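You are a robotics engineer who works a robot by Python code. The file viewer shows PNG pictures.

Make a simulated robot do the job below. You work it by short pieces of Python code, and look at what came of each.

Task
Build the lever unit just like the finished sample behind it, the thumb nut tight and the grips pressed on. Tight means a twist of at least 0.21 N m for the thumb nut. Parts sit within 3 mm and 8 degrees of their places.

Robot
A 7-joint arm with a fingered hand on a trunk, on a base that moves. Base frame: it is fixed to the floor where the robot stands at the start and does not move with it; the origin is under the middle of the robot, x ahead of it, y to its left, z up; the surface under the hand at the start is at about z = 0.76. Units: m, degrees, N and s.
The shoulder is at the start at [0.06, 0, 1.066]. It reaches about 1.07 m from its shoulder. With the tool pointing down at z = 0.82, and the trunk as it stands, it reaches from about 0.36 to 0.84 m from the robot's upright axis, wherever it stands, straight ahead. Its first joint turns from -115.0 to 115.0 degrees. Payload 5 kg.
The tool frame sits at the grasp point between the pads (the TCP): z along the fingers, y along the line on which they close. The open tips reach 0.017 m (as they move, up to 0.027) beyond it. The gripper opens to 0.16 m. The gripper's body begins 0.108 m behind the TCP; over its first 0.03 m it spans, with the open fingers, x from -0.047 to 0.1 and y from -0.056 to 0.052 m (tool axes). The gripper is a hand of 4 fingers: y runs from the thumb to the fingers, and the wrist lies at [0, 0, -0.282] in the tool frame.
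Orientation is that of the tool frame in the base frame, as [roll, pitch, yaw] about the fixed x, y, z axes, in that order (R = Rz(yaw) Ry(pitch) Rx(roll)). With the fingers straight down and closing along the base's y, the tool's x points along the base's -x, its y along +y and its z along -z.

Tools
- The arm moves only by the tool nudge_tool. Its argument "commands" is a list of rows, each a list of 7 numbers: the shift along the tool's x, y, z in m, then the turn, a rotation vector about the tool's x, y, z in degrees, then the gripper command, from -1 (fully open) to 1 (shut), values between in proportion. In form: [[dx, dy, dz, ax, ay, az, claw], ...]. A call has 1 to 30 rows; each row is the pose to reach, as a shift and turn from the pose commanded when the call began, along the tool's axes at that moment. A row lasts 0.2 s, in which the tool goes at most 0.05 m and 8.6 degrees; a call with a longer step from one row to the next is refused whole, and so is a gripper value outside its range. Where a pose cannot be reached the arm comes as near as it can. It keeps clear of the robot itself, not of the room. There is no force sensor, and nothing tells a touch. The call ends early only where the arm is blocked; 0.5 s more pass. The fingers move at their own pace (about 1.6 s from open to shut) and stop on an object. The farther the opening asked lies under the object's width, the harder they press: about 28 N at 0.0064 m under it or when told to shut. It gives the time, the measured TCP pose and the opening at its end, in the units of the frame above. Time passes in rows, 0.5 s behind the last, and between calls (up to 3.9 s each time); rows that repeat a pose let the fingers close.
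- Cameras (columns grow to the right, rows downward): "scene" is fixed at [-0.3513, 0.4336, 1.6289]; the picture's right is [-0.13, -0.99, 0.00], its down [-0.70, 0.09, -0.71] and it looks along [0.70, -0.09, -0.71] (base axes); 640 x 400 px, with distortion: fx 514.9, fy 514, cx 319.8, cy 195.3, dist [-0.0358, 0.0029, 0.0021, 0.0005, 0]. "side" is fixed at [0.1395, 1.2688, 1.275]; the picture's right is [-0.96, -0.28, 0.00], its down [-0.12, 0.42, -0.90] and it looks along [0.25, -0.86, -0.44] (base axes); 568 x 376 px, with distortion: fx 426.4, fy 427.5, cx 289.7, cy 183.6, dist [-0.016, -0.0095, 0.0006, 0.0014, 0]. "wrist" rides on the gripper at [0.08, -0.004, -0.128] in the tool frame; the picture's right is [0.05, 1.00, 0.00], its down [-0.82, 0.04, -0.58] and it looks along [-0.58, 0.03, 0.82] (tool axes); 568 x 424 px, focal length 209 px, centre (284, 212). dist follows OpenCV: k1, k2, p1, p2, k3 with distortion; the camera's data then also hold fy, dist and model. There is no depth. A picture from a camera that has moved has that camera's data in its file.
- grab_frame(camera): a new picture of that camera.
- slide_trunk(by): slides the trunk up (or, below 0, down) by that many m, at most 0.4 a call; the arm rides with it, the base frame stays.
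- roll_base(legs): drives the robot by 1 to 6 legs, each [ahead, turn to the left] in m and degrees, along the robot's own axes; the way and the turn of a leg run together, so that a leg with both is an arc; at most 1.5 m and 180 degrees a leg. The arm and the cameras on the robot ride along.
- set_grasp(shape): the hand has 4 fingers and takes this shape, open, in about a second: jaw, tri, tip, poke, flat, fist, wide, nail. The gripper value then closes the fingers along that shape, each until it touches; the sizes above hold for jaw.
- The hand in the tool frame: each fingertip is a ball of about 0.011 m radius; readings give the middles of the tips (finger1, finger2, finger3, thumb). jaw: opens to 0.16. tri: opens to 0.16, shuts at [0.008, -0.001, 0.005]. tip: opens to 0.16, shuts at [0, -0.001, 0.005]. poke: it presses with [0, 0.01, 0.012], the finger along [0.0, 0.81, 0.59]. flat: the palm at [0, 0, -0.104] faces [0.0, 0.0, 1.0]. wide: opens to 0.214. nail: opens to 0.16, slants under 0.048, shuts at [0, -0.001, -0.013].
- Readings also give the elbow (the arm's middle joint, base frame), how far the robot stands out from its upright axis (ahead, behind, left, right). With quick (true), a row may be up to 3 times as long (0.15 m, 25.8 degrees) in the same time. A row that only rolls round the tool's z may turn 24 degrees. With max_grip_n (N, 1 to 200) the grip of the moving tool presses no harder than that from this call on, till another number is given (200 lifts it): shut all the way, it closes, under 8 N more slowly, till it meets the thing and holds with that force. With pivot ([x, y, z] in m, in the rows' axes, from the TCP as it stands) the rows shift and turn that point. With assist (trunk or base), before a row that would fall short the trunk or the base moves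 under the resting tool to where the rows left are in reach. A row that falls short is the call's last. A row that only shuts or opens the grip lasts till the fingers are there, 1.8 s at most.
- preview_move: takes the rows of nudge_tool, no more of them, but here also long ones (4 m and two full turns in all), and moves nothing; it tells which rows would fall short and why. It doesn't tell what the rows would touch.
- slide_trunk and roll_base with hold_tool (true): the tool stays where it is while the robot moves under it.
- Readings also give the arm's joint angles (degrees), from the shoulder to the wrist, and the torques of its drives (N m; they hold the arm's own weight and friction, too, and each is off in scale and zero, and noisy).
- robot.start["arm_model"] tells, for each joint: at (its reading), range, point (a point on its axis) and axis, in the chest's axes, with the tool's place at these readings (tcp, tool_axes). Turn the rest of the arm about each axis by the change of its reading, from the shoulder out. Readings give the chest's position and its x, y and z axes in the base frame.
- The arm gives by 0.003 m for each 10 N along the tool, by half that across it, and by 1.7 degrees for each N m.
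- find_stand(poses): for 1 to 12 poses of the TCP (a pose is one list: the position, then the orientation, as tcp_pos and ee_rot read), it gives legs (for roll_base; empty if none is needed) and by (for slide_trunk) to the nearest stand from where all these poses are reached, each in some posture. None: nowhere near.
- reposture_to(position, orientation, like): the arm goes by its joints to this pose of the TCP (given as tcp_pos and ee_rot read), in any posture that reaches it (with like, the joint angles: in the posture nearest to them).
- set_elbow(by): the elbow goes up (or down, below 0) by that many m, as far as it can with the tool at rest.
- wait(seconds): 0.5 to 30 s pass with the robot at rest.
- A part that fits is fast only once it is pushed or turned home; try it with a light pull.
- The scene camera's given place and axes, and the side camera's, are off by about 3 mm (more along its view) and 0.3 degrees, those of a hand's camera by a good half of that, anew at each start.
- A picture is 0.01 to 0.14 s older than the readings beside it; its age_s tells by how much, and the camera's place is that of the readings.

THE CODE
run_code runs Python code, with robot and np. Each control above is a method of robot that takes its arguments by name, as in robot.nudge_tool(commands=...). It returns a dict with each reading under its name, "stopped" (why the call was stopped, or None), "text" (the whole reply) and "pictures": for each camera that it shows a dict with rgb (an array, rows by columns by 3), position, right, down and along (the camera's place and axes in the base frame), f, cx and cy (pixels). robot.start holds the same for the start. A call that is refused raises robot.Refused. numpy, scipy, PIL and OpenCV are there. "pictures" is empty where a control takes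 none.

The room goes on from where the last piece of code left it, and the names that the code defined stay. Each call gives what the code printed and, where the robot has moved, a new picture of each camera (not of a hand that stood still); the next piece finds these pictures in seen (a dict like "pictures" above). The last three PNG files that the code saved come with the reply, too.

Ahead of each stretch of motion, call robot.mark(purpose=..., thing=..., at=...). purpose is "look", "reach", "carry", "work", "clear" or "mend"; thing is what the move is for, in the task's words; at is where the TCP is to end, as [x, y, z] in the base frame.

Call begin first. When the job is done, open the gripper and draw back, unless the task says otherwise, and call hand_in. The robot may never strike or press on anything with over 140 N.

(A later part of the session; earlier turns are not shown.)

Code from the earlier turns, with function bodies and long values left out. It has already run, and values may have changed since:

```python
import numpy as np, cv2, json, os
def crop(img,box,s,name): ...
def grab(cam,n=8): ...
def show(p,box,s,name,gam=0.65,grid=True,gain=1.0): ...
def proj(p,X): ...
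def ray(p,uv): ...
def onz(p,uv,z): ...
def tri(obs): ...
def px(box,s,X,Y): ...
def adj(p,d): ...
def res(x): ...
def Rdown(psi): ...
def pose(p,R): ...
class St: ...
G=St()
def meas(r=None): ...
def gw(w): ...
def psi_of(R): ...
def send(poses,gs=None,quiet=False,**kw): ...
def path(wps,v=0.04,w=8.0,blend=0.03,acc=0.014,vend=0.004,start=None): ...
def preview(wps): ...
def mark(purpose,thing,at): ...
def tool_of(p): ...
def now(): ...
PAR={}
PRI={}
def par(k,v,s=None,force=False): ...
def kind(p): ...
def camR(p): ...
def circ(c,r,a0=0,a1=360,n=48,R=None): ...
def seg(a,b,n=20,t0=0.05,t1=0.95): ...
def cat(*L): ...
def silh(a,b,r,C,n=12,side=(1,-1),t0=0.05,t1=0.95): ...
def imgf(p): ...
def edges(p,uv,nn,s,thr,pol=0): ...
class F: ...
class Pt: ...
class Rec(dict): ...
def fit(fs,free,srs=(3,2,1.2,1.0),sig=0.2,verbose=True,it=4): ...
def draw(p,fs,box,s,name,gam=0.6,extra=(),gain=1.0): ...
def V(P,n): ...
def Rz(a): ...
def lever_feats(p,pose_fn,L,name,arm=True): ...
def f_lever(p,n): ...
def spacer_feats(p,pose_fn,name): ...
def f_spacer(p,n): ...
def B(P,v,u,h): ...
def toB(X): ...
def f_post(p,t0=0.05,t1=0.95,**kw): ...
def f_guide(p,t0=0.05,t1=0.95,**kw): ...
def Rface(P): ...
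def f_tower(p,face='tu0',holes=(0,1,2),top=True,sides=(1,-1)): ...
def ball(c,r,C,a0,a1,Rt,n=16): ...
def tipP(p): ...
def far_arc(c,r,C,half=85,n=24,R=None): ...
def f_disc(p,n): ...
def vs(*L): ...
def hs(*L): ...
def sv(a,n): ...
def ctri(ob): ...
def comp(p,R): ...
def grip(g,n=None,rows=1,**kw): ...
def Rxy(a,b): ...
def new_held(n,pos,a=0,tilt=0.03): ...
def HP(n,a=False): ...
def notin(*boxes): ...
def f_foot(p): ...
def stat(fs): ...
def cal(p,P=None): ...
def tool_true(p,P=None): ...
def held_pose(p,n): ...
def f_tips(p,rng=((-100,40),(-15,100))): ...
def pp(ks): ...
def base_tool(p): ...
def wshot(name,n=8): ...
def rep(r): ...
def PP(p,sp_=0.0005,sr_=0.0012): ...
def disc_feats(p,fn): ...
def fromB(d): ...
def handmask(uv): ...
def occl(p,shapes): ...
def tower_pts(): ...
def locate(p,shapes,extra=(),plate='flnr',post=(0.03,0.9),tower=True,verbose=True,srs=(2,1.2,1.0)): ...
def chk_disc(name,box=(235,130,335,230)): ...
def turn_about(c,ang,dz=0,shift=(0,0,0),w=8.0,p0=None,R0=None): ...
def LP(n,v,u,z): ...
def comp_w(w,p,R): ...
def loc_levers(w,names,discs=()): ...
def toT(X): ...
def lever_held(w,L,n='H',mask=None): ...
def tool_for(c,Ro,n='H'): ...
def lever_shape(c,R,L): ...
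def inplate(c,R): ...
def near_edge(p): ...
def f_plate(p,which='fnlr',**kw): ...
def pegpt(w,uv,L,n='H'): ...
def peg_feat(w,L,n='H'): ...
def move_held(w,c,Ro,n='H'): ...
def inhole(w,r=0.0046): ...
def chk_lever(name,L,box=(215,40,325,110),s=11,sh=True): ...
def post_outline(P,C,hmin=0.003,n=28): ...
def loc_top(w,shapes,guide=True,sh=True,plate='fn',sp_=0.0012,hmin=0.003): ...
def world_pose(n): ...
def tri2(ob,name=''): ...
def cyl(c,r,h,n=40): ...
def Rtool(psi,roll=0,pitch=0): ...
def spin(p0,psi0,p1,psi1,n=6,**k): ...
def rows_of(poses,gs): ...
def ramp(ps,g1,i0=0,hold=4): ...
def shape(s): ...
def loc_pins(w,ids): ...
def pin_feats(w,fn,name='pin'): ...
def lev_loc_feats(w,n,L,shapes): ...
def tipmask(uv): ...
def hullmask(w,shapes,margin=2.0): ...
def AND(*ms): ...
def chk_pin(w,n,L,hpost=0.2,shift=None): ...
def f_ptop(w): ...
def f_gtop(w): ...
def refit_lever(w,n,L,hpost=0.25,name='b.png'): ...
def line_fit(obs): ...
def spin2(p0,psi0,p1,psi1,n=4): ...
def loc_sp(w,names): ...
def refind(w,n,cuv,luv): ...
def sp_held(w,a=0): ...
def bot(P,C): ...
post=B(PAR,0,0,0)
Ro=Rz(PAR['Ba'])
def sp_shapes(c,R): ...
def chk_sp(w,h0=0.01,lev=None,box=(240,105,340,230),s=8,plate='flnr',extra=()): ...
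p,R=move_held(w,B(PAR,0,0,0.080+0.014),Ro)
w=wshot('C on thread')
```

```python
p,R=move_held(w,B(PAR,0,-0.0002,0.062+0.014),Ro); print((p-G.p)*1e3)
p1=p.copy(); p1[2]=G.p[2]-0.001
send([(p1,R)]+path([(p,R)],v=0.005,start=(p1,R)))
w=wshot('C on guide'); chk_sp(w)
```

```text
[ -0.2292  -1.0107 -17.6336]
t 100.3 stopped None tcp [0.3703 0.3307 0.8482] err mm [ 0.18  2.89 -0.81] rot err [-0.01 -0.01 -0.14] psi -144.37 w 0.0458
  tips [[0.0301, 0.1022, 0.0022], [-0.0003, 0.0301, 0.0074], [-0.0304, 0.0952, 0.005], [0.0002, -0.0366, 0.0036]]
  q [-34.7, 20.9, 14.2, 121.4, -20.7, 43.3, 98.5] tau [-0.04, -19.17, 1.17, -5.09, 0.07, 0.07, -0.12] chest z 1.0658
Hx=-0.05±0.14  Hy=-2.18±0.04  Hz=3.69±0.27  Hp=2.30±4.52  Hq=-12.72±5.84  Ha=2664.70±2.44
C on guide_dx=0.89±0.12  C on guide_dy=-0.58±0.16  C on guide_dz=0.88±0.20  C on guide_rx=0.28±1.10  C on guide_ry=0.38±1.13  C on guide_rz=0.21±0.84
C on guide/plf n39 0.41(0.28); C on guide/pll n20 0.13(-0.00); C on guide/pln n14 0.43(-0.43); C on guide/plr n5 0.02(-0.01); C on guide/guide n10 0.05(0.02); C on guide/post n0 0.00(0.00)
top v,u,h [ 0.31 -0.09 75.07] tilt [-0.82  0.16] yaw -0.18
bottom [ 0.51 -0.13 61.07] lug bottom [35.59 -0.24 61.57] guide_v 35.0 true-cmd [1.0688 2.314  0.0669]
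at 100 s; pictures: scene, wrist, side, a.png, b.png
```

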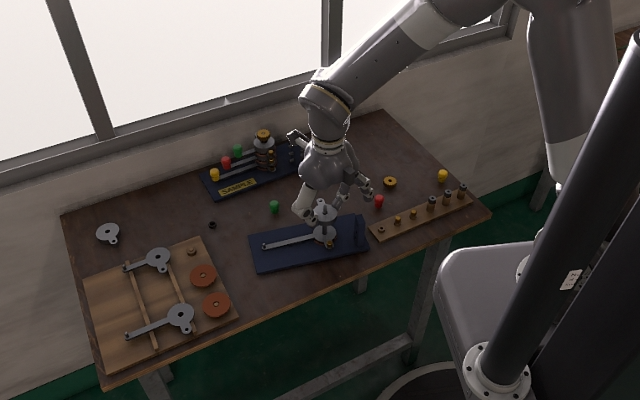

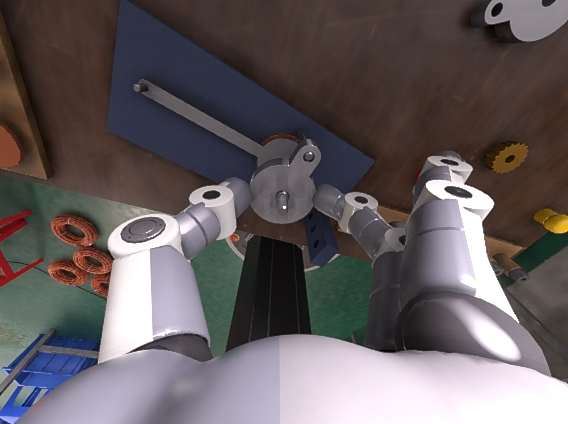

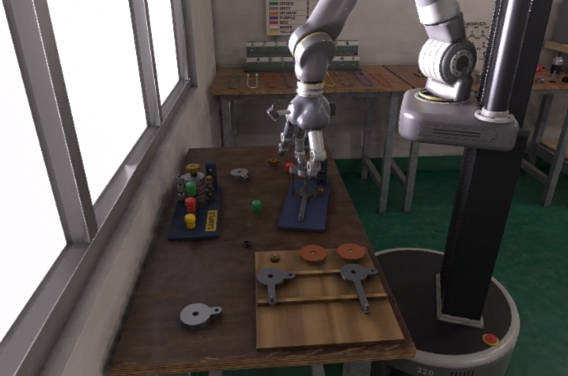

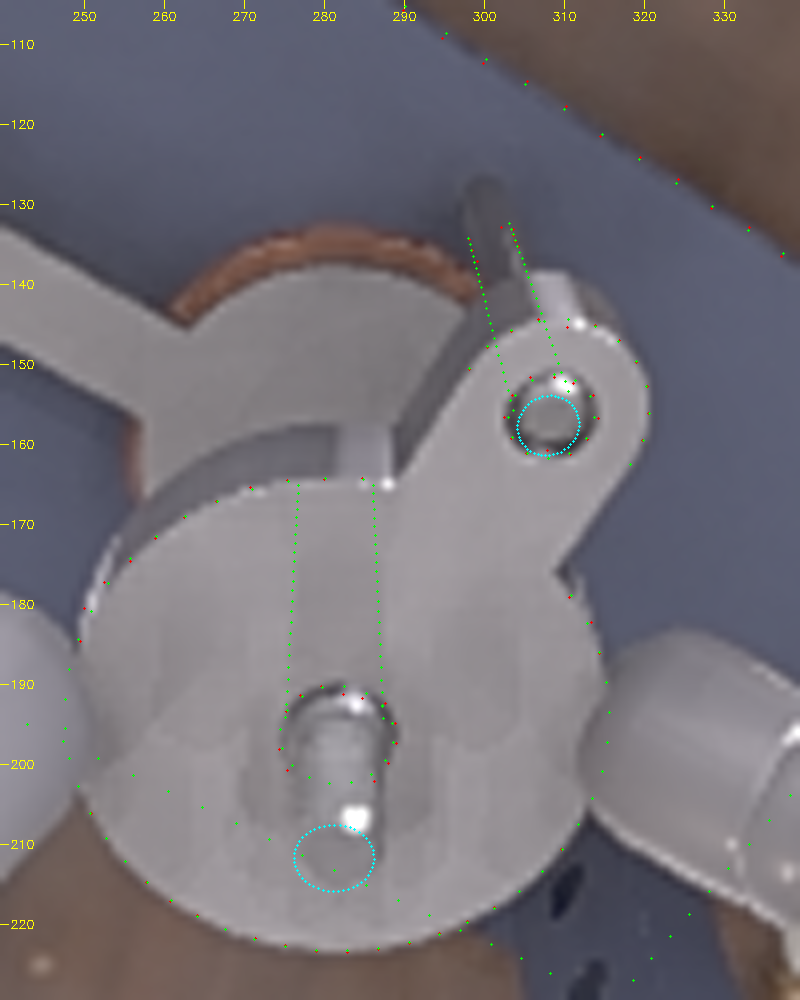

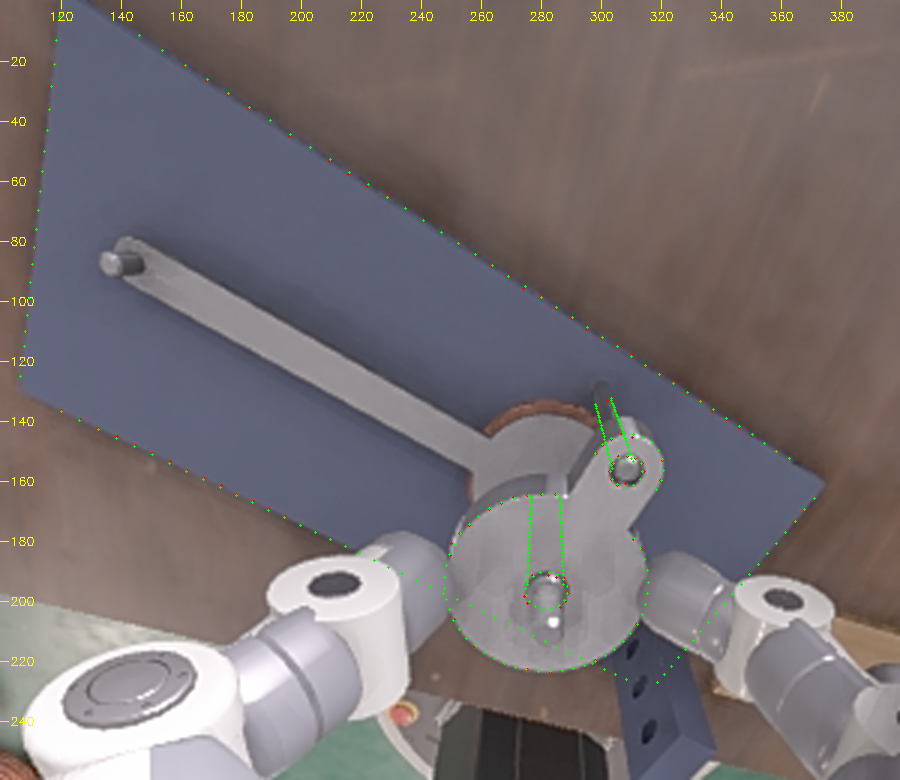

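```python
p,R=comp_w(w,tool_true(w)[0]+(B(PAR,0,0,0.0232)-held_pose(w,'H')(PAR)[0])+[0,-0.0003,0],tool_true(w)[1]); print((p-G.p)*1e3)
send(path([(p,R)],v=0.010,vend=0.003))
w=wshot('C down'); chk_sp(w,plate='fr')
```

```text
[ -0.3172  -0.2544 -51.8685]
t 101.9 stopped None tcp [0.3707 0.3299 0.7988] err mm [0.85 2.38 1.72] rot err [ 0.16 -0.12 -0.2 ] psi -144.43 w 0.0457
  tips [[0.0301, 0.1022, 0.0022], [0.0002, 0.0297, 0.0056], [-0.0304, 0.0952, 0.005], [0.0002, -0.0366, 0.0036]]
  q [-36.5, 26.7, 12.1, 122.5, -21.1, 35.2, 103.0] tau [0.04, -18.42, 0.04, -1.06, -0.08, 1.09, -0.05] chest z 1.0658
Hx=0.23±0.13  Hy=-2.30±0.04  Hz=3.64±0.26  Hp=-8.43±4.41  Hq=-2.52±6.13  Ha=2666.03±2.56
C down_dx=0.46±0.10  C down_dy=-0.38±0.26  C down_dz=0.00±0.51  C down_rx=-0.16±1.18  C down_ry=-0.01±1.17  C down_rz=-1.47±0.88
C down/plf n35 0.38(-0.00); C down/plr n1 0.00(-0.00); C down/guide n2 0.05(-0.01); C down/post n0 0.00(0.00)
top v,u,h [ 0.35 -0.41 24.91] tilt [-1.22 -0.77] yaw -0.24
bottom [ 0.65 -0.22 10.91] lug bottom [35.73 -0.38 11.66] guide_v 35.0 true-cmd [1.3078 1.993  1.7194]
at 102 s; pictures: scene, wrist, side, a.png, b.png
```

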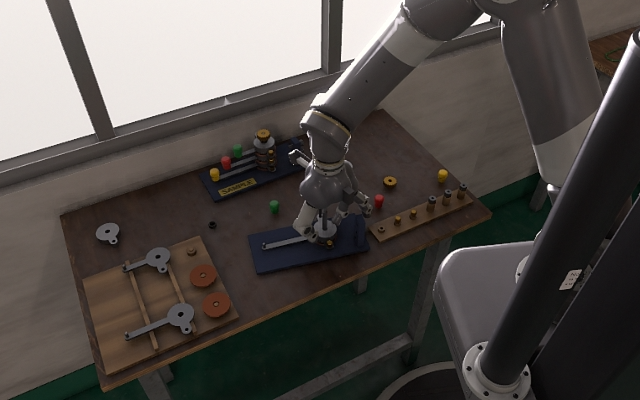

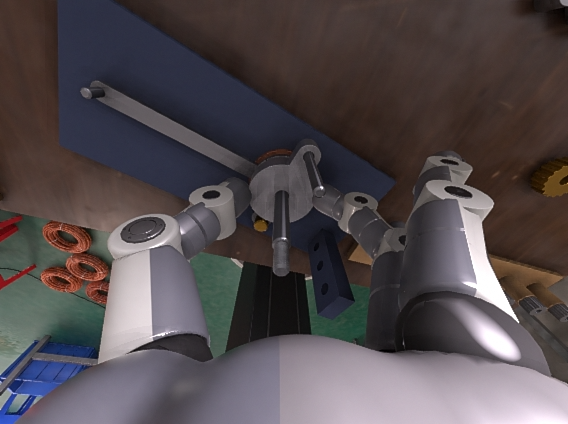

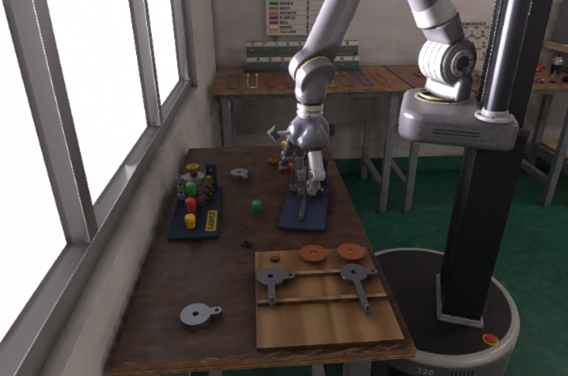

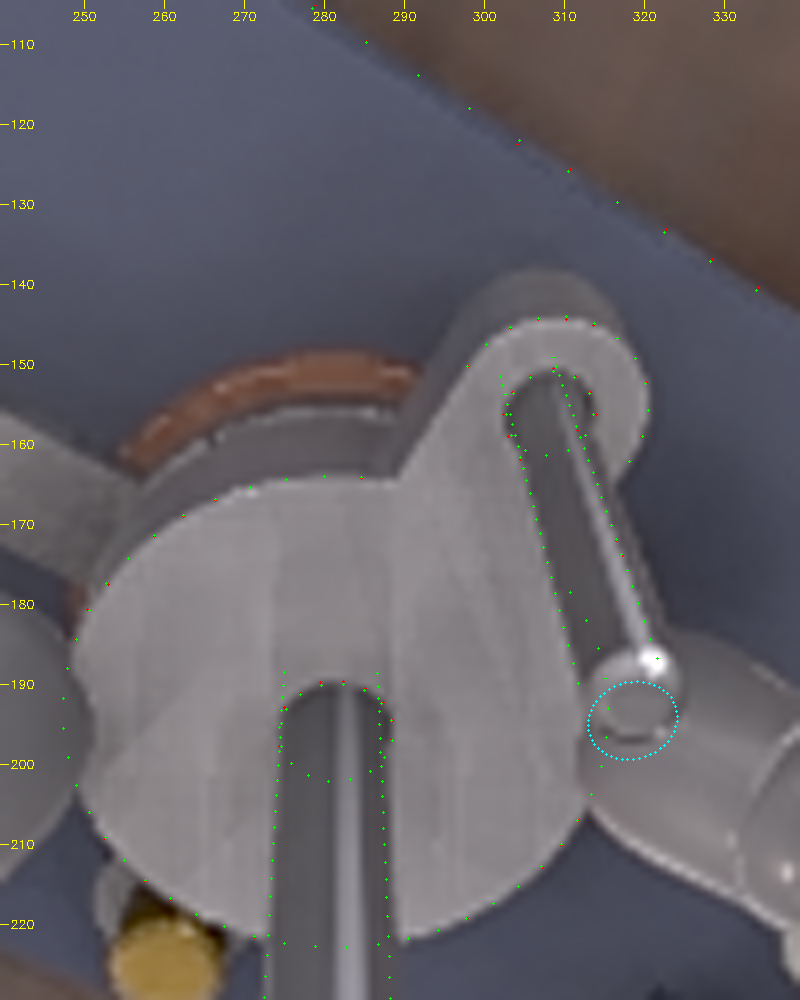

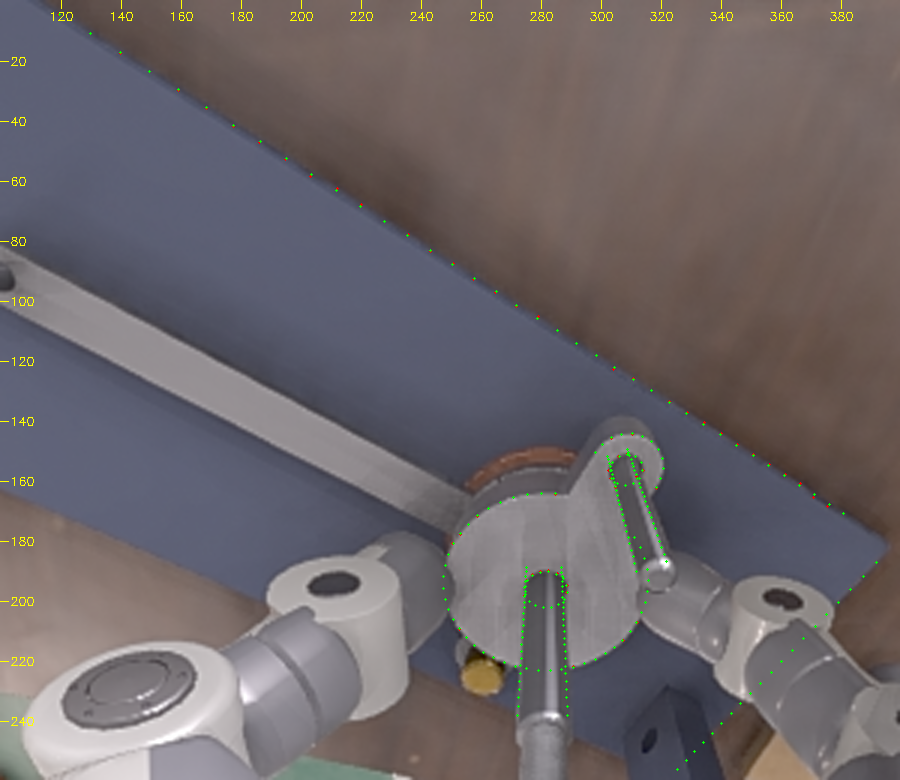

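```python
mark('clear','spacer',G.p+[0,0,0.095])
send([(G.p+[0,-0.0005,-0.0005],G.R)]*1+[(G.p+[0,-0.0005,-0.0005],G.R)]*3,[gw(0.050),gw(0.056),gw(0.066),gw(0.066)])
w=wshot('C released'); show(w,(220,120,360,290),6,'a.png')
c2=np.array([PAR['d2x'],PAR['d2y'],0.7812]) if 'd2x' in PAR else None; print(c2)
```

```text
t 103.7 stopped None tcp [0.3683 0.3268 0.7975] err mm [-1.51 -0.17  0.92] rot err [ 0.01 -0.08 -0.14] psi -144.37 w 0.0657
  tips [[0.0294, 0.123, -0.0142], [-0.0005, 0.0438, 0.0067], [-0.0308, 0.1247, -0.0153], [0.0002, -0.0444, 0.0038]]
  q [-36.5, 26.7, 12.0, 122.8, -21.1, 34.9, 103.1] tau [-0.07, -19.72, 1.13, -4.07, 0.01, 0.08, -0.11] chest z 1.0658
[0.2896 0.5878 0.7812]
at 104 s; pictures: scene, wrist, side, a.png
```

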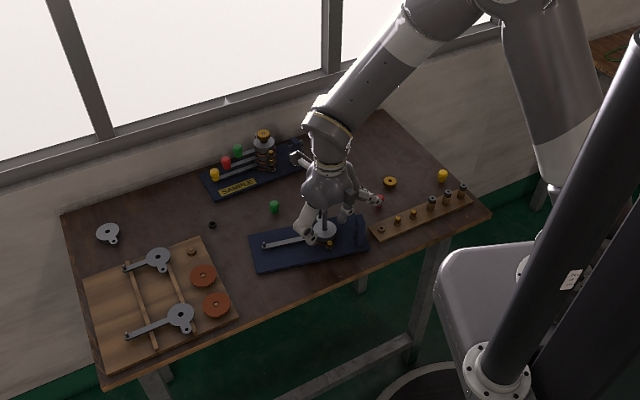

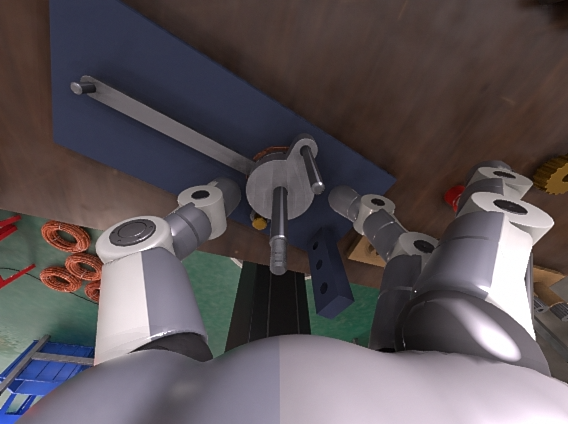

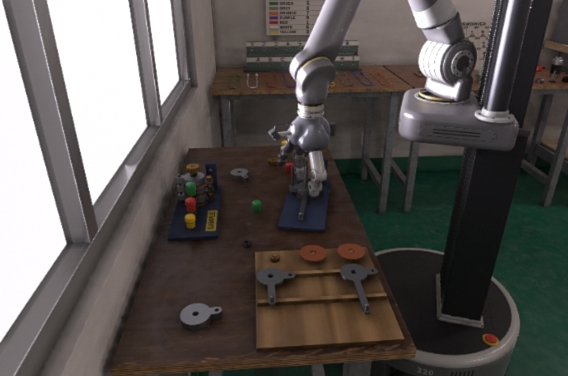

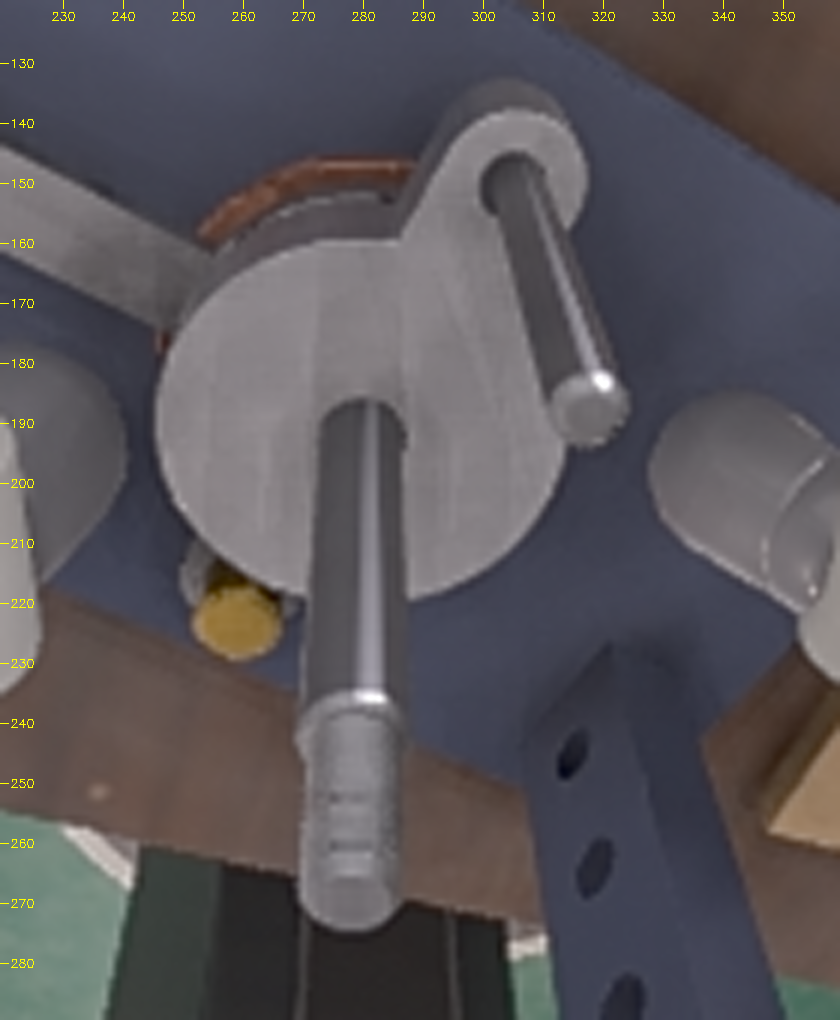

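```python
ks=PP(w,0.0015,0.0012); PRI[w['name']+'_dz']=(0,0.0006)
g=f_plate(w,'flnr'); m2=occl(w,[tower_pts()]+sp_shapes(B(PAR,0,0,0.023),Rz(PAR['Ba'])))
for f in g: f.mask=m2; f.w=0.4
g+=[F(w,lambda P,C:silh(B(P,P['guide_v'],0,0.03),B(P,P['guide_v'],0,P['guide_h']-0.004),P['guide_r'],C,24),name='guide',w=0.6),F(w,lambda P,C:silh(B(P,0,0,0.03),B(P,0,0,P['sh_h']),P['post_r'],C,24),name='post',w=0.6)]+f_tower(w)
fit(g,ks,srs=(3,2,1.2,1),verbose=2)
c=B(PAR,0,0,0.023)
for k,v in zip('xyz',c): par('S1'+k,v,0.003,True)
par('S1p',0,0.03,True);par('S1q',0,0.03,True);par('S1a',PAR['Ba'],None,True)
fs=spacer_feats(w,world_pose('S1'),'s'); m=hullmask(w,[np.vstack(cyl(B(PAR,0,0,0.095),0.005,0.07)),np.vstack(cyl(B(PAR,0.035,0,0.077),0.003,0.052))])
for f in fs: f.mask=m
fit(fs,['S1'+k for k in 'xyzpqa'],srs=(3,1.5,1),verbose=2); print(inplate(*world_pose('S1')(PAR)))
draw(w,g+fs,(220,120,370,330),5,'a.png')
Rp=Rtool(-114,0.5); c2=np.array([PAR['d2x'],PAR['d2y'],PAR['disc_z']])
preview([(G.p+[0,0,0.095],G.R),(c2+[0,0,0.1],Rp),(c2+[0,0,0.005],Rp)])
```

```text
C released_dx=1.17±0.05  C released_dy=-0.19±0.06  C released_dz=-0.14±0.04  C released_rx=0.48±0.57  C released_ry=0.31±0.84  C released_rz=-4.44±0.36
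C released/plf n31 0.18(-0.05); C released/pll n17 0.17(0.11); C released/pln n12 0.71(-0.71); C released/plr n1 0.22(-0.22); C released/guide n48 0.09(-0.08); C released/post n41 0.56(0.14); C released/th0 n16 0.12(-0.12); C released/th1 n16 0.08(-0.01); C released/th2 n16 0.09(0.04); C released/tside1 n6 0.23(0.17); C released/tside-1 n14 0.09(0.07); C released/ttoptu0 n10 0.03(0.02); C released/ttoptu1 n10 0.03(0.03)
S1x=370.01±0.09  S1y=331.46±0.06  S1z=793.45±0.22  S1p=3.34±5.22  S1q=6.81±5.86  S1a=175.92±2.48
C released/shub n32 0.06(0.01); C released/shole n0 0.00(0.00); C released/slugh n4 0.11(-0.11); C released/slug n12 0.10(0.02)
v,u,h [ 0.25 -0.48 23.18] tilt [ 0.36 -0.25] yaw 1.58
every row is in reach
fingertips at the last pose, as now bent (base frame): [[0.414, 0.565, 0.801], [0.329, 0.57, 0.781], [0.391, 0.509, 0.803], [0.248, 0.606, 0.782]]
at 104 s; pictures: scene, wrist, side, a.png
```

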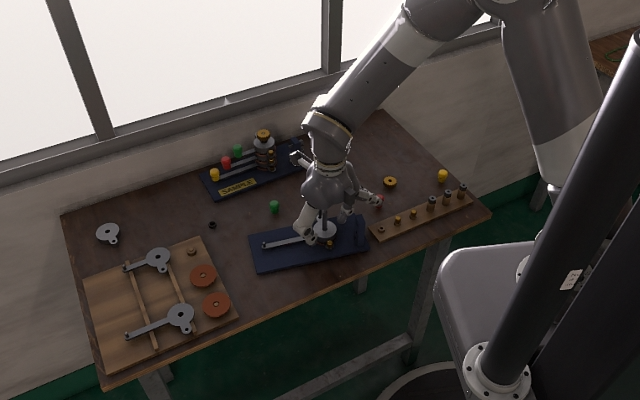

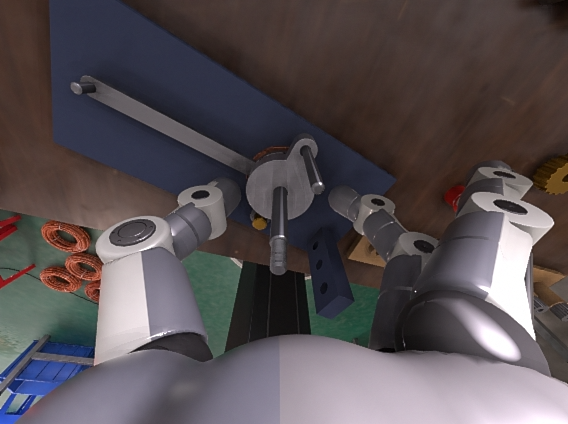

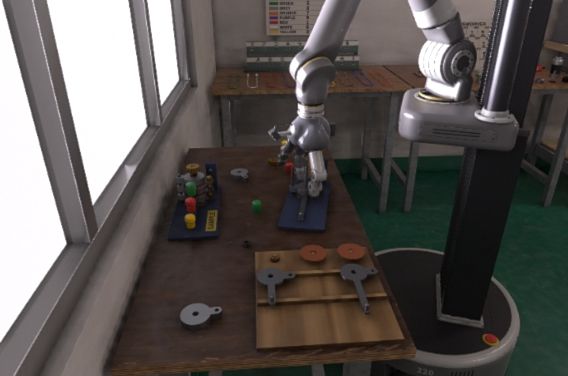

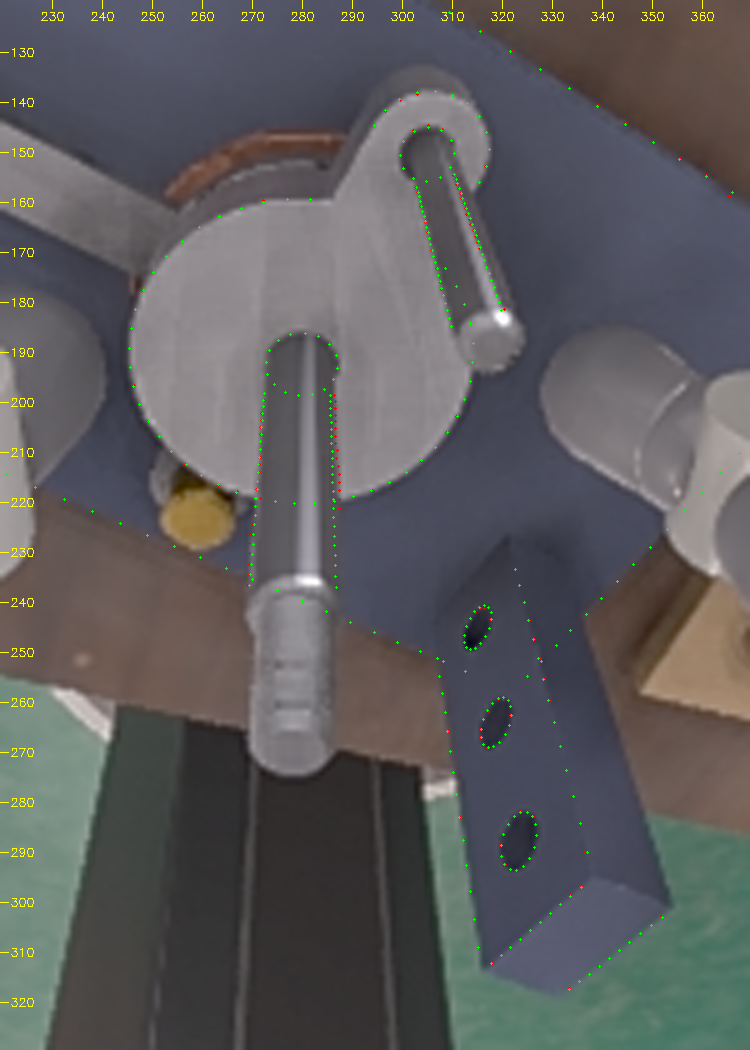

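```python
up=np.r_[post[:2],0.893]
send(path([(up,G.R)],v=0.03,vend=0.02),quiet=True) if False else None
tgt=c2+[0,0,0.028]-Rp@np.array([0,-0.0007,0])
mark('reach','friction disc',c2+[0,0,0.005])
ps=path([(up+[0,0,0.012],G.R),(np.r_[c2[:2]*0.8+up[:2]*0.2,0.875],Rp),(tgt,Rp)],v=0.04,blend=0.015)
print(len(ps)); print(np.array([toB(p)*1e3 for p,_ in ps]).round(0)[:10])
```

```text
13
[[ -1.  -4.  38.]
 [ -0.  -3.  62.]
 [ -0.  -2.  98.]
 [ -1.   7. 132.]
 [ -7.  44. 129.]
 [-13.  81. 123.]
 [-18. 118. 118.]
 [-24. 154. 113.]
 [-30. 191. 108.]
 [-35. 223.  91.]]
at 104 s; pictures: none, as the robot has not moved
```

```python
send(ps,ramp(ps,gw(0.067),i0=4))
w=wshot('above d2'); fl=loc_levers(w,['LM'],['d2','d3']); stat(fl); draw(w,fl,(120,60,440,300),3,'a.png')
tp,Rt=tool_true(w); print('true-cmd',(tp-w['cp'])*1e3,'off',(tp-w['_tool'][0])*1e3,'disc in tool',Rt.T@(c2-tp)*1e3)
```

```text
t 106.8 stopped None tcp [0.2875 0.5876 0.8113] err mm [-2.75  0.09  2.03] rot err [ 0.12  0.02 -0.19] psi -114.19 w 0.0661
  tips [[0.0307, 0.1248, -0.0151], [-0.0005, 0.0438, 0.0067], [-0.0297, 0.1246, -0.0155], [-0.0002, -0.0456, 0.004]]
  q [-55.7, 46.6, 19.8, 84.5, -35.1, 60.9, 89.1] tau [0.68, -28.5, 3.88, -6.81, 0.06, -0.01, -0.06] chest z 1.0657
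above d2/LMhub n25 0.11(-0.05); above d2/LMhole n12 0.08(0.05); above d2/LMlugh n6 0.13(-0.02); above d2/LMlug n5 0.14(-0.06); above d2/LMarm_ n28 0.03(0.02); above d2/d2 n0 0.00(0.00); above d2/d3 n0 0.00(0.00)
true-cmd [-1.6173  0.4492  1.1876] off [ 1.1309  0.3578 -0.8465] disc in tool [ 0.2225  0.698  29.2013]
at 107 s; pictures: scene, wrist, side, a.png
```

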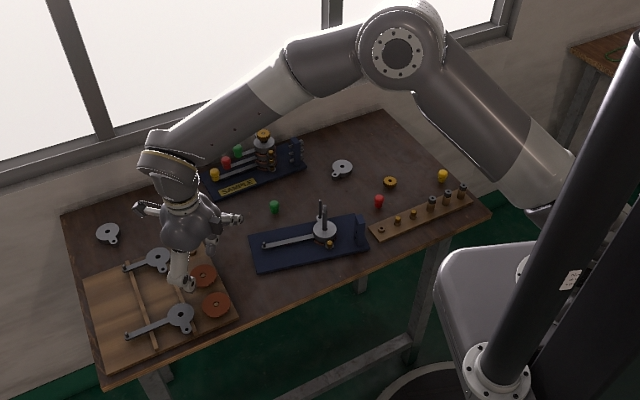

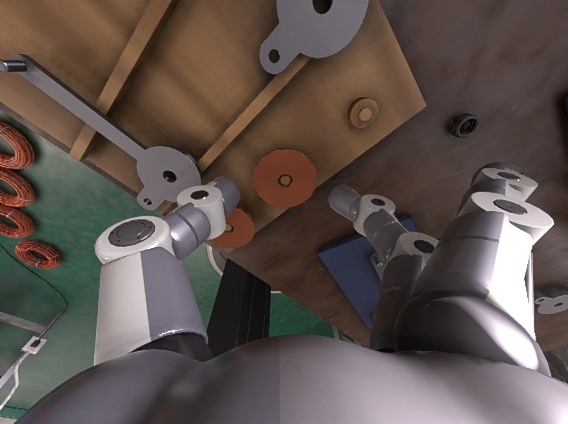

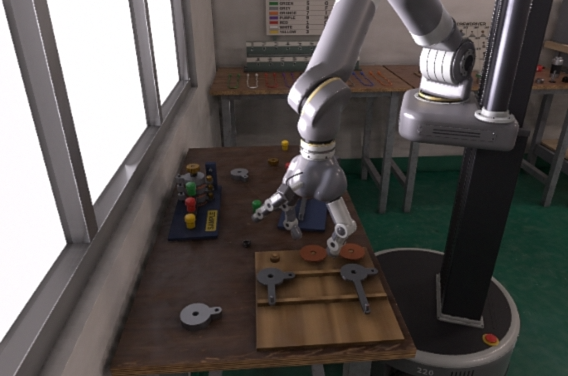

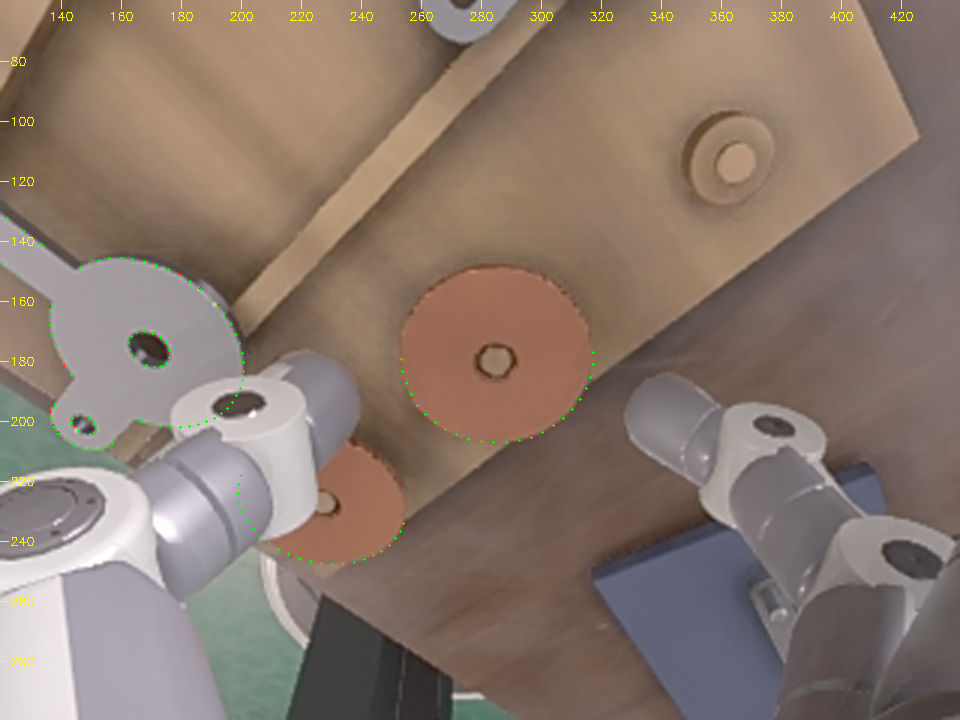

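```python
p,Rc=comp_w(w,c2+[0,0,0.0047]-Rp@np.array([0,-0.0010,0]),Rp); print(p)
send(path([(p,Rc)],v=0.012))
w=wshot('at d2'); new_held('H',[0,-0.001,0.005],0,0.002); fs=disc_feats(w,held_pose(w,'H'))[:2]; fit(fs,['Hx','Hy','Hz'],srs=(4,2,1),verbose=2); draw(w,fs,(210,120,370,260),6,'a.png')
```

```text
[0.2922 0.5869 0.7847]
t 107.6 stopped None tcp [0.2905 0.587  0.7864] err mm [-1.65  0.11  1.67] rot err [ 0.22 -0.08  0.03] psi -113.68 w 0.0663
  tips [[0.0307, 0.1248, -0.0151], [-0.0005, 0.0438, 0.0067], [-0.0293, 0.1233, -0.0143], [-0.0002, -0.0456, 0.004]]
  q [-55.0, 48.9, 20.5, 84.6, -36.3, 58.5, 90.4] tau [0.53, -25.69, 3.1, -5.22, -0.11, 0.05, -0.04] chest z 1.0649
Hx=0.36±0.07  Hy=-1.25±0.04  Hz=4.42±0.12
at d2/far n29 0.11(-0.02); at d2/near n34 0.22(-0.00)
at 108 s; pictures: scene, wrist, side, a.png
```

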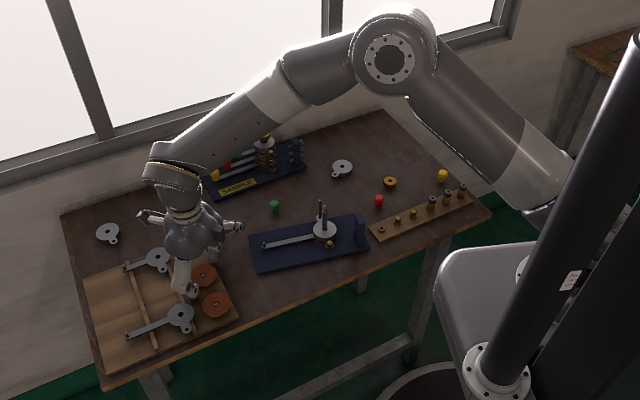

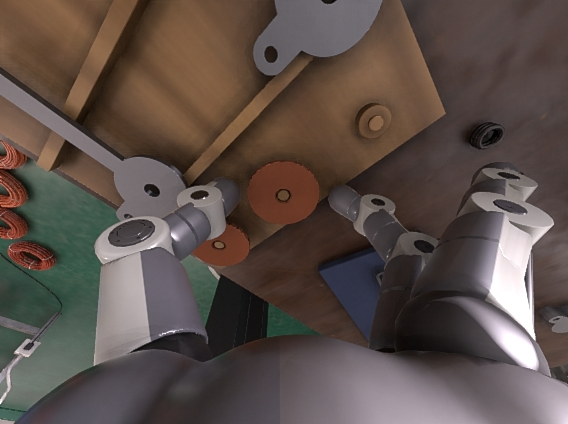

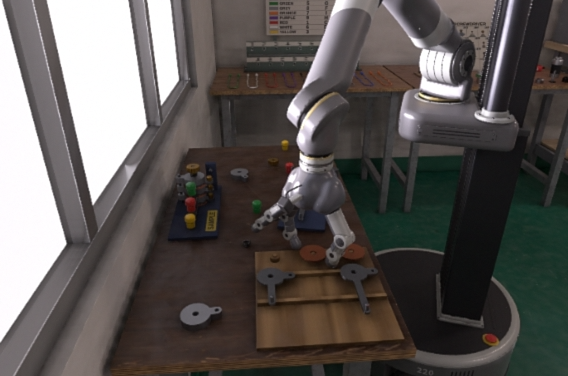

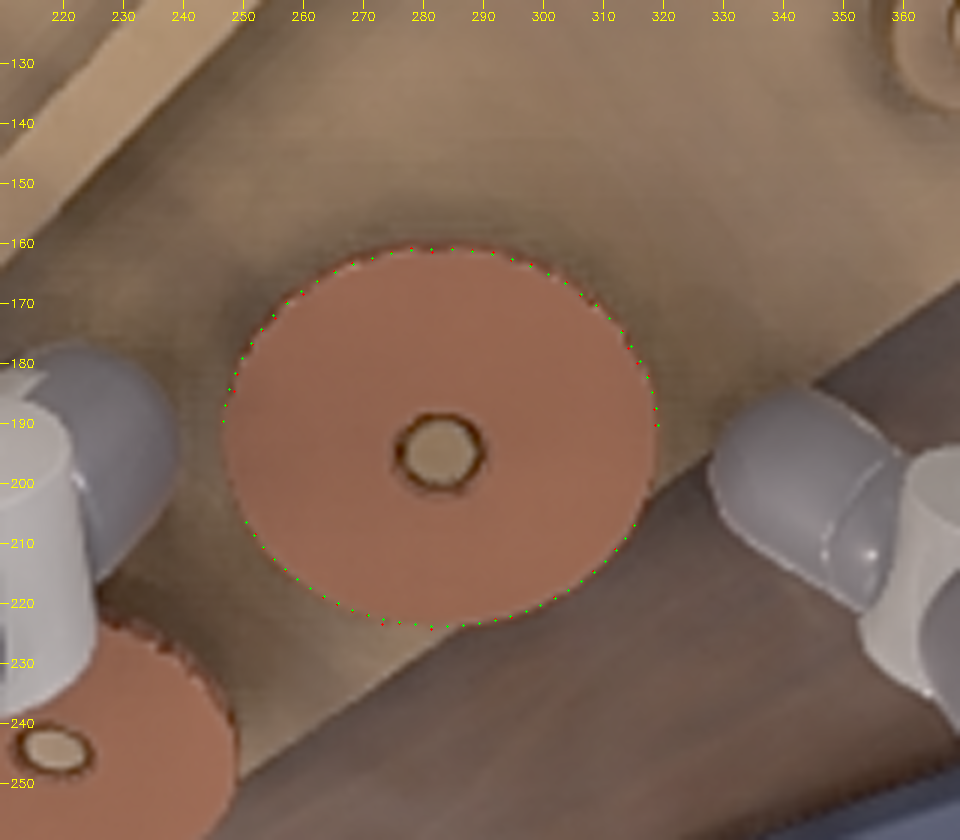

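```python
send([(G.p+[0,0,0.0006],G.R)]*6,[G.g]+[1]*5,max_grip_n=10)
def squeezed(lim=0.106): t=G.r['fingertips']; return (t[0][1]+t[2][1])/2<lim
if squeezed() and 0.047<G.r['width']<0.054:
    mark('carry','friction disc',B(PAR,0,0,0.11))
    send(path([(G.p+[0,0,0.008],G.R,0.005),(G.p+[0,0,0.03],G.R,0.015)],blend=0,vend=0.008))
w=wshot('lift d2'); new_held('H',V(PAR,'H'),0,0.05); fs=disc_feats(w,held_pose(w,'H'))[:2]; fit(fs,HP('H'),srs=(4,2,1),verbose=2); draw(w,fs,(210,120,370,260),6,'a.png')
```

```text
t 109.3 stopped None tcp [0.2901 0.5881 0.7861] err mm [-2.03  1.18  0.72] rot err [0.24 0.14 0.04] psi -113.67 w 0.0498
  tips [[0.0297, 0.1155, -0.0073], [-0.0006, 0.0325, 0.006], [-0.0301, 0.115, -0.0069], [0.0004, -0.0379, 0.0041]]
  q [-54.9, 48.9, 20.6, 84.6, -36.2, 58.6, 90.3] tau [0.33, -26.68, 2.7, -5.38, -0.29, 0.11, -0.11] chest z 1.0648
Hx=-0.83±0.13  Hy=-1.36±0.04  Hz=5.86±0.25  Hp=12.05±4.12  Hq=-34.31±5.18
lift d2/far n29 0.09(0.00); lift d2/near n33 0.23(-0.03)
at 109 s; pictures: scene, wrist, side, a.png
```

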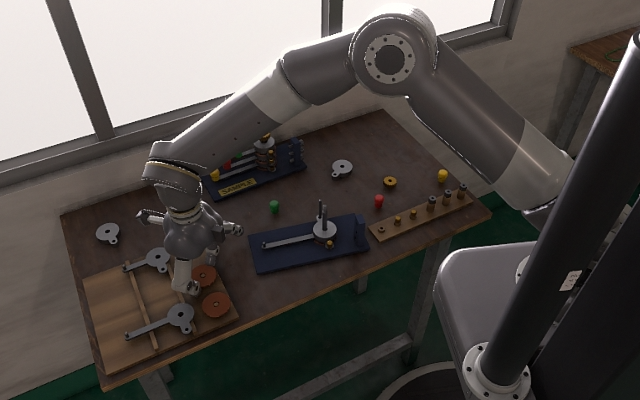

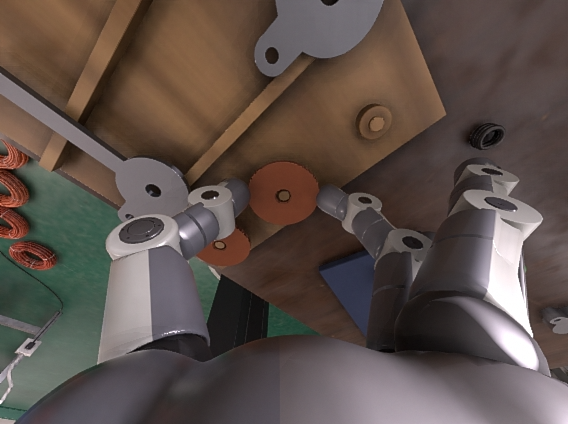

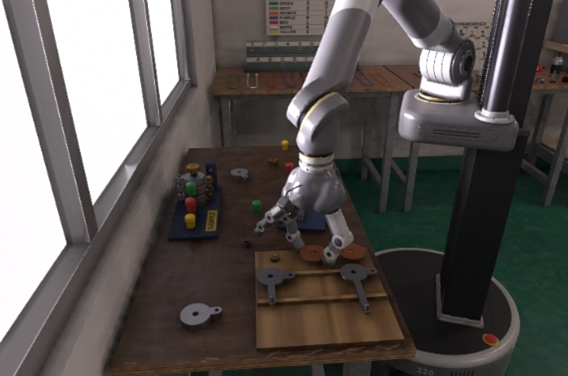

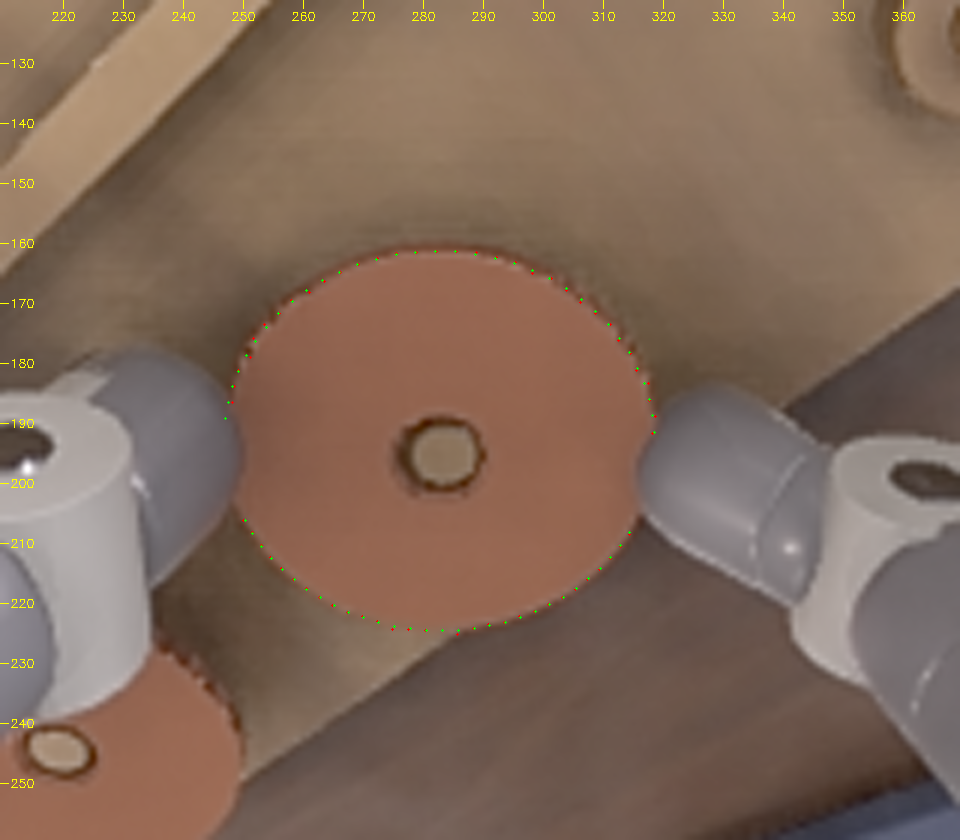

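```python
mark('carry','friction disc',B(PAR,0,0,0.11))
send(path([(G.p+[0,0,0.008],G.R,0.003),(G.p+[0,0,0.03],G.R,0.015)],blend=0,vend=0.008))
w=wshot('lift d2b'); new_held('H',V(PAR,'H'),0,0.05); fs=disc_feats(w,held_pose(w,'H'))[:2]; fit(fs,HP('H'),srs=(4,2,1),verbose=2); draw(w,fs,(210,120,370,260),6,'a.png')
```

```text
t 110.7 stopped None tcp [0.2912 0.5874 0.8161] err mm [-0.98  0.47  0.74] rot err [ 0.22 -0.06  0.05] psi -113.67 w 0.0489
  tips [[0.0295, 0.0956, 0.0042], [-0.0006, 0.0325, 0.006], [-0.0304, 0.0949, 0.004], [0.0004, -0.0379, 0.0041]]
  q [-54.8, 46.2, 20.8, 84.5, -36.0, 61.7, 88.6] tau [0.0, -27.27, 3.79, -6.98, -0.04, 0.15, -0.13] chest z 1.0648
Hx=-0.84±0.14  Hy=-1.25±0.05  Hz=6.16±0.27  Hp=-0.94±4.30  Hq=-31.87±5.34
lift d2b/far n30 0.07(-0.01); lift d2b/near n32 0.31(-0.03)
at 111 s; pictures: scene, wrist, side, a.png
```

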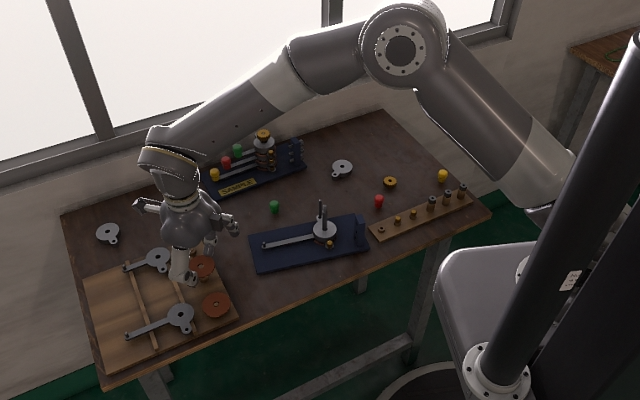

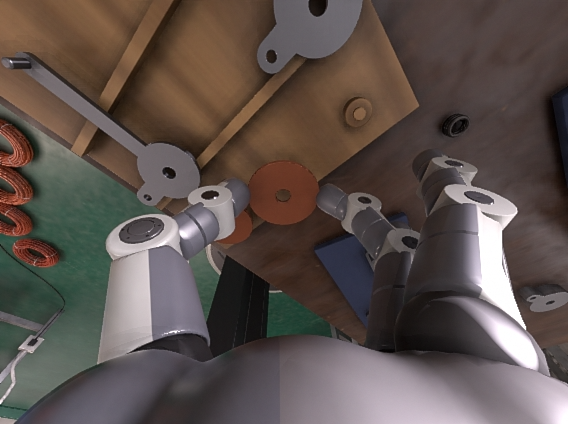

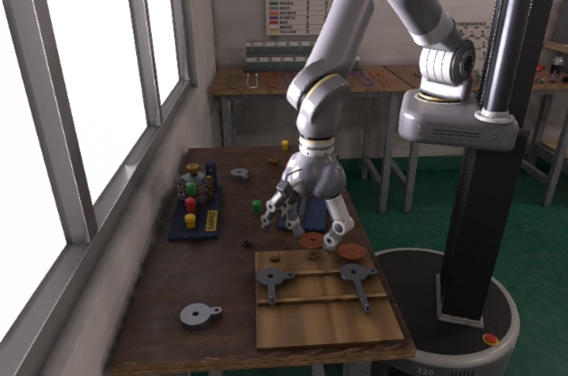

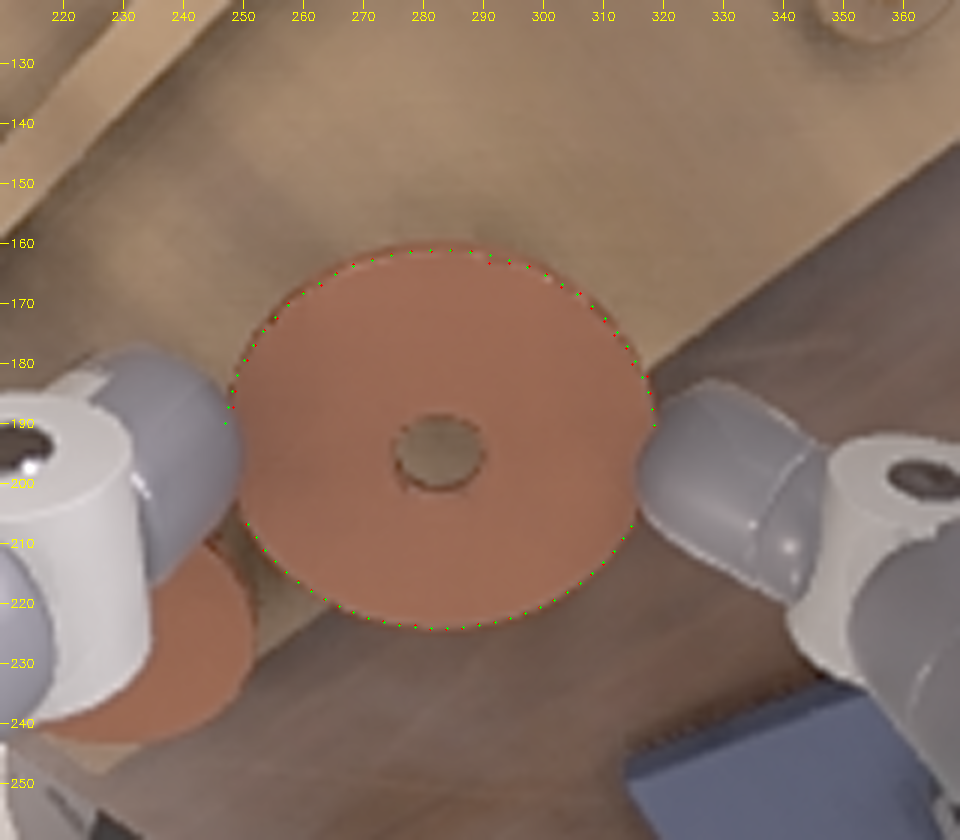

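```python
new_held('H',[0,-0.0012,0.005],0,0.003); fit(fs,HP('H'),srs=(2,1),verbose=2)
Rt=Rtool(-135,0.5); pt=B(PAR,0,0,0.104)-Rt@V(PAR,'H')+[0,-0.0012,-0.001]; print(pt)
mid=np.r_[G.p[:2]*0.7+pt[:2]*0.3,0.893]
ps=path([(mid,Rtool(-120,0.5)),(np.r_[pt[:2],0.893],Rt),(pt,Rt,0.008)],v=0.04,blend=0.012,acc=0.012); print(len(ps)); print(np.array([toB(p)*1e3 for p,_ in ps]).round(0)); send(ps)
def chk_d(w,h0=0.03,box=(235,110,335,230),s=8,plate='flnr'):
    fs=disc_feats(w,held_pose(w,'H'))[:2]; fit(fs,HP('H'),srs=(2,1.2,1),verbose=1)
    c,R=held_pose(w,'H')(PAR); sh=[np.vstack([circ(c,0.0272,R=R)[0],circ(c-R[:,2]*0.003,0.0272,R=R)[0]])]; m=occl(w,sh); m2=occl(w,sh+[tower_pts()])
    ks=PP(w,0.0015,0.0012); PRI[w['name']+'_dz']=(0,0.0006)
    g=f_plate(w,plate)
    for f in g: f.mask=m2; f.w=0.4
    g+=[F(w,lambda P,C:silh(B(P,P['guide_v'],0,h0),B(P,P['guide_v'],0,P['guide_h']-0.002),P['guide_r'],C,24),name='guide',mask=m,w=0.6),
        F(w,lambda P,C:silh(B(P,0,0,h0),B(P,0,0,P['sh_h']),P['post_r'],C,24),name='post',mask=m,w=0.6)]
    t=f_tower(w)
    for f in t: f.mask=m; f.w=0.6
    g+=t
    fit(g,ks,srs=(3,2,1.2,1),verbose=1); stat([f for f in g if f.ok.sum()])
    c,R=held_pose(w,'H')(PAR); print('top',inplate(c,R),'true-cmd',(tool_true(w)[0]-w['cp'])*1e3)
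    draw(w,fs+g,box,s,'a.png',extra=[circ(B(PAR,0,0,0.095),0.0033)[0],circ(c,0.0054,R=R)[0]]); w['fs']=fs+g; return toB(c)
w=wshot('d2 over post'); chk_d(w)
```

```text
Hx=-0.21±0.10  Hy=-1.35±0.04  Hz=4.89±0.18  Hp=0.37±2.43  Hq=-4.89±2.62
lift d2b/far n30 0.06(-0.01); lift d2b/near n31 0.39(0.03)
[0.3708 0.3299 0.8782]
12
[[-38. 256.  53.]
 [-35. 240.  68.]
 [-32. 216.  91.]
 [-28. 189. 117.]
 [-22. 152. 123.]
 [-17. 114. 123.]
 [-11.  77. 123.]
 [ -6.  41. 123.]
 [ -2.  15. 123.]
 [  0.   1. 121.]
 [  1.  -2. 115.]
 [  1.  -2. 108.]]
t 113.4 stopped None tcp [0.3697 0.3303 0.8782] err mm [-1.11  0.34 -0.02] rot err [-0.46  0.31 -0.19] psi -135.19 w 0.0489
  tips [[0.0294, 0.0951, 0.0043], [-0.0006, 0.0325, 0.006], [-0.0298, 0.0948, 0.0044], [0.0004, -0.0379, 0.0041]]
  q [-30.9, 18.9, 18.3, 119.1, -22.6, 50.9, 86.8] tau [-0.36, -18.75, 1.39, -5.75, -0.11, 0.02, -0.07] chest z 1.0656
Hx=0.96±0.10  Hy=-1.13±0.04  Hz=3.65±0.18  Hp=-4.34±2.44  Hq=-5.35±2.70
d2 over post_dx=0.94±0.11  d2 over post_dy=-0.88±0.19  d2 over post_dz=0.61±0.22  d2 over post_rx=0.44±1.10  d2 over post_ry=-0.10±1.03  d2 over post_rz=0.54±0.89
d2 over post/plf n36 0.34(0.20); d2 over post/pll n16 0.07(0.00); d2 over post/pln n23 0.13(-0.13); d2 over post/plr n6 0.19(-0.19); d2 over post/guide n42 0.33(0.07)
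top v,u,h [  0.62  -1.2  104.82] tilt [0.46 0.77] yaw -143.66 true-cmd [-0.1712 -0.5452  0.5867]
at 113 s; pictures: scene, wrist, side, a.png
```

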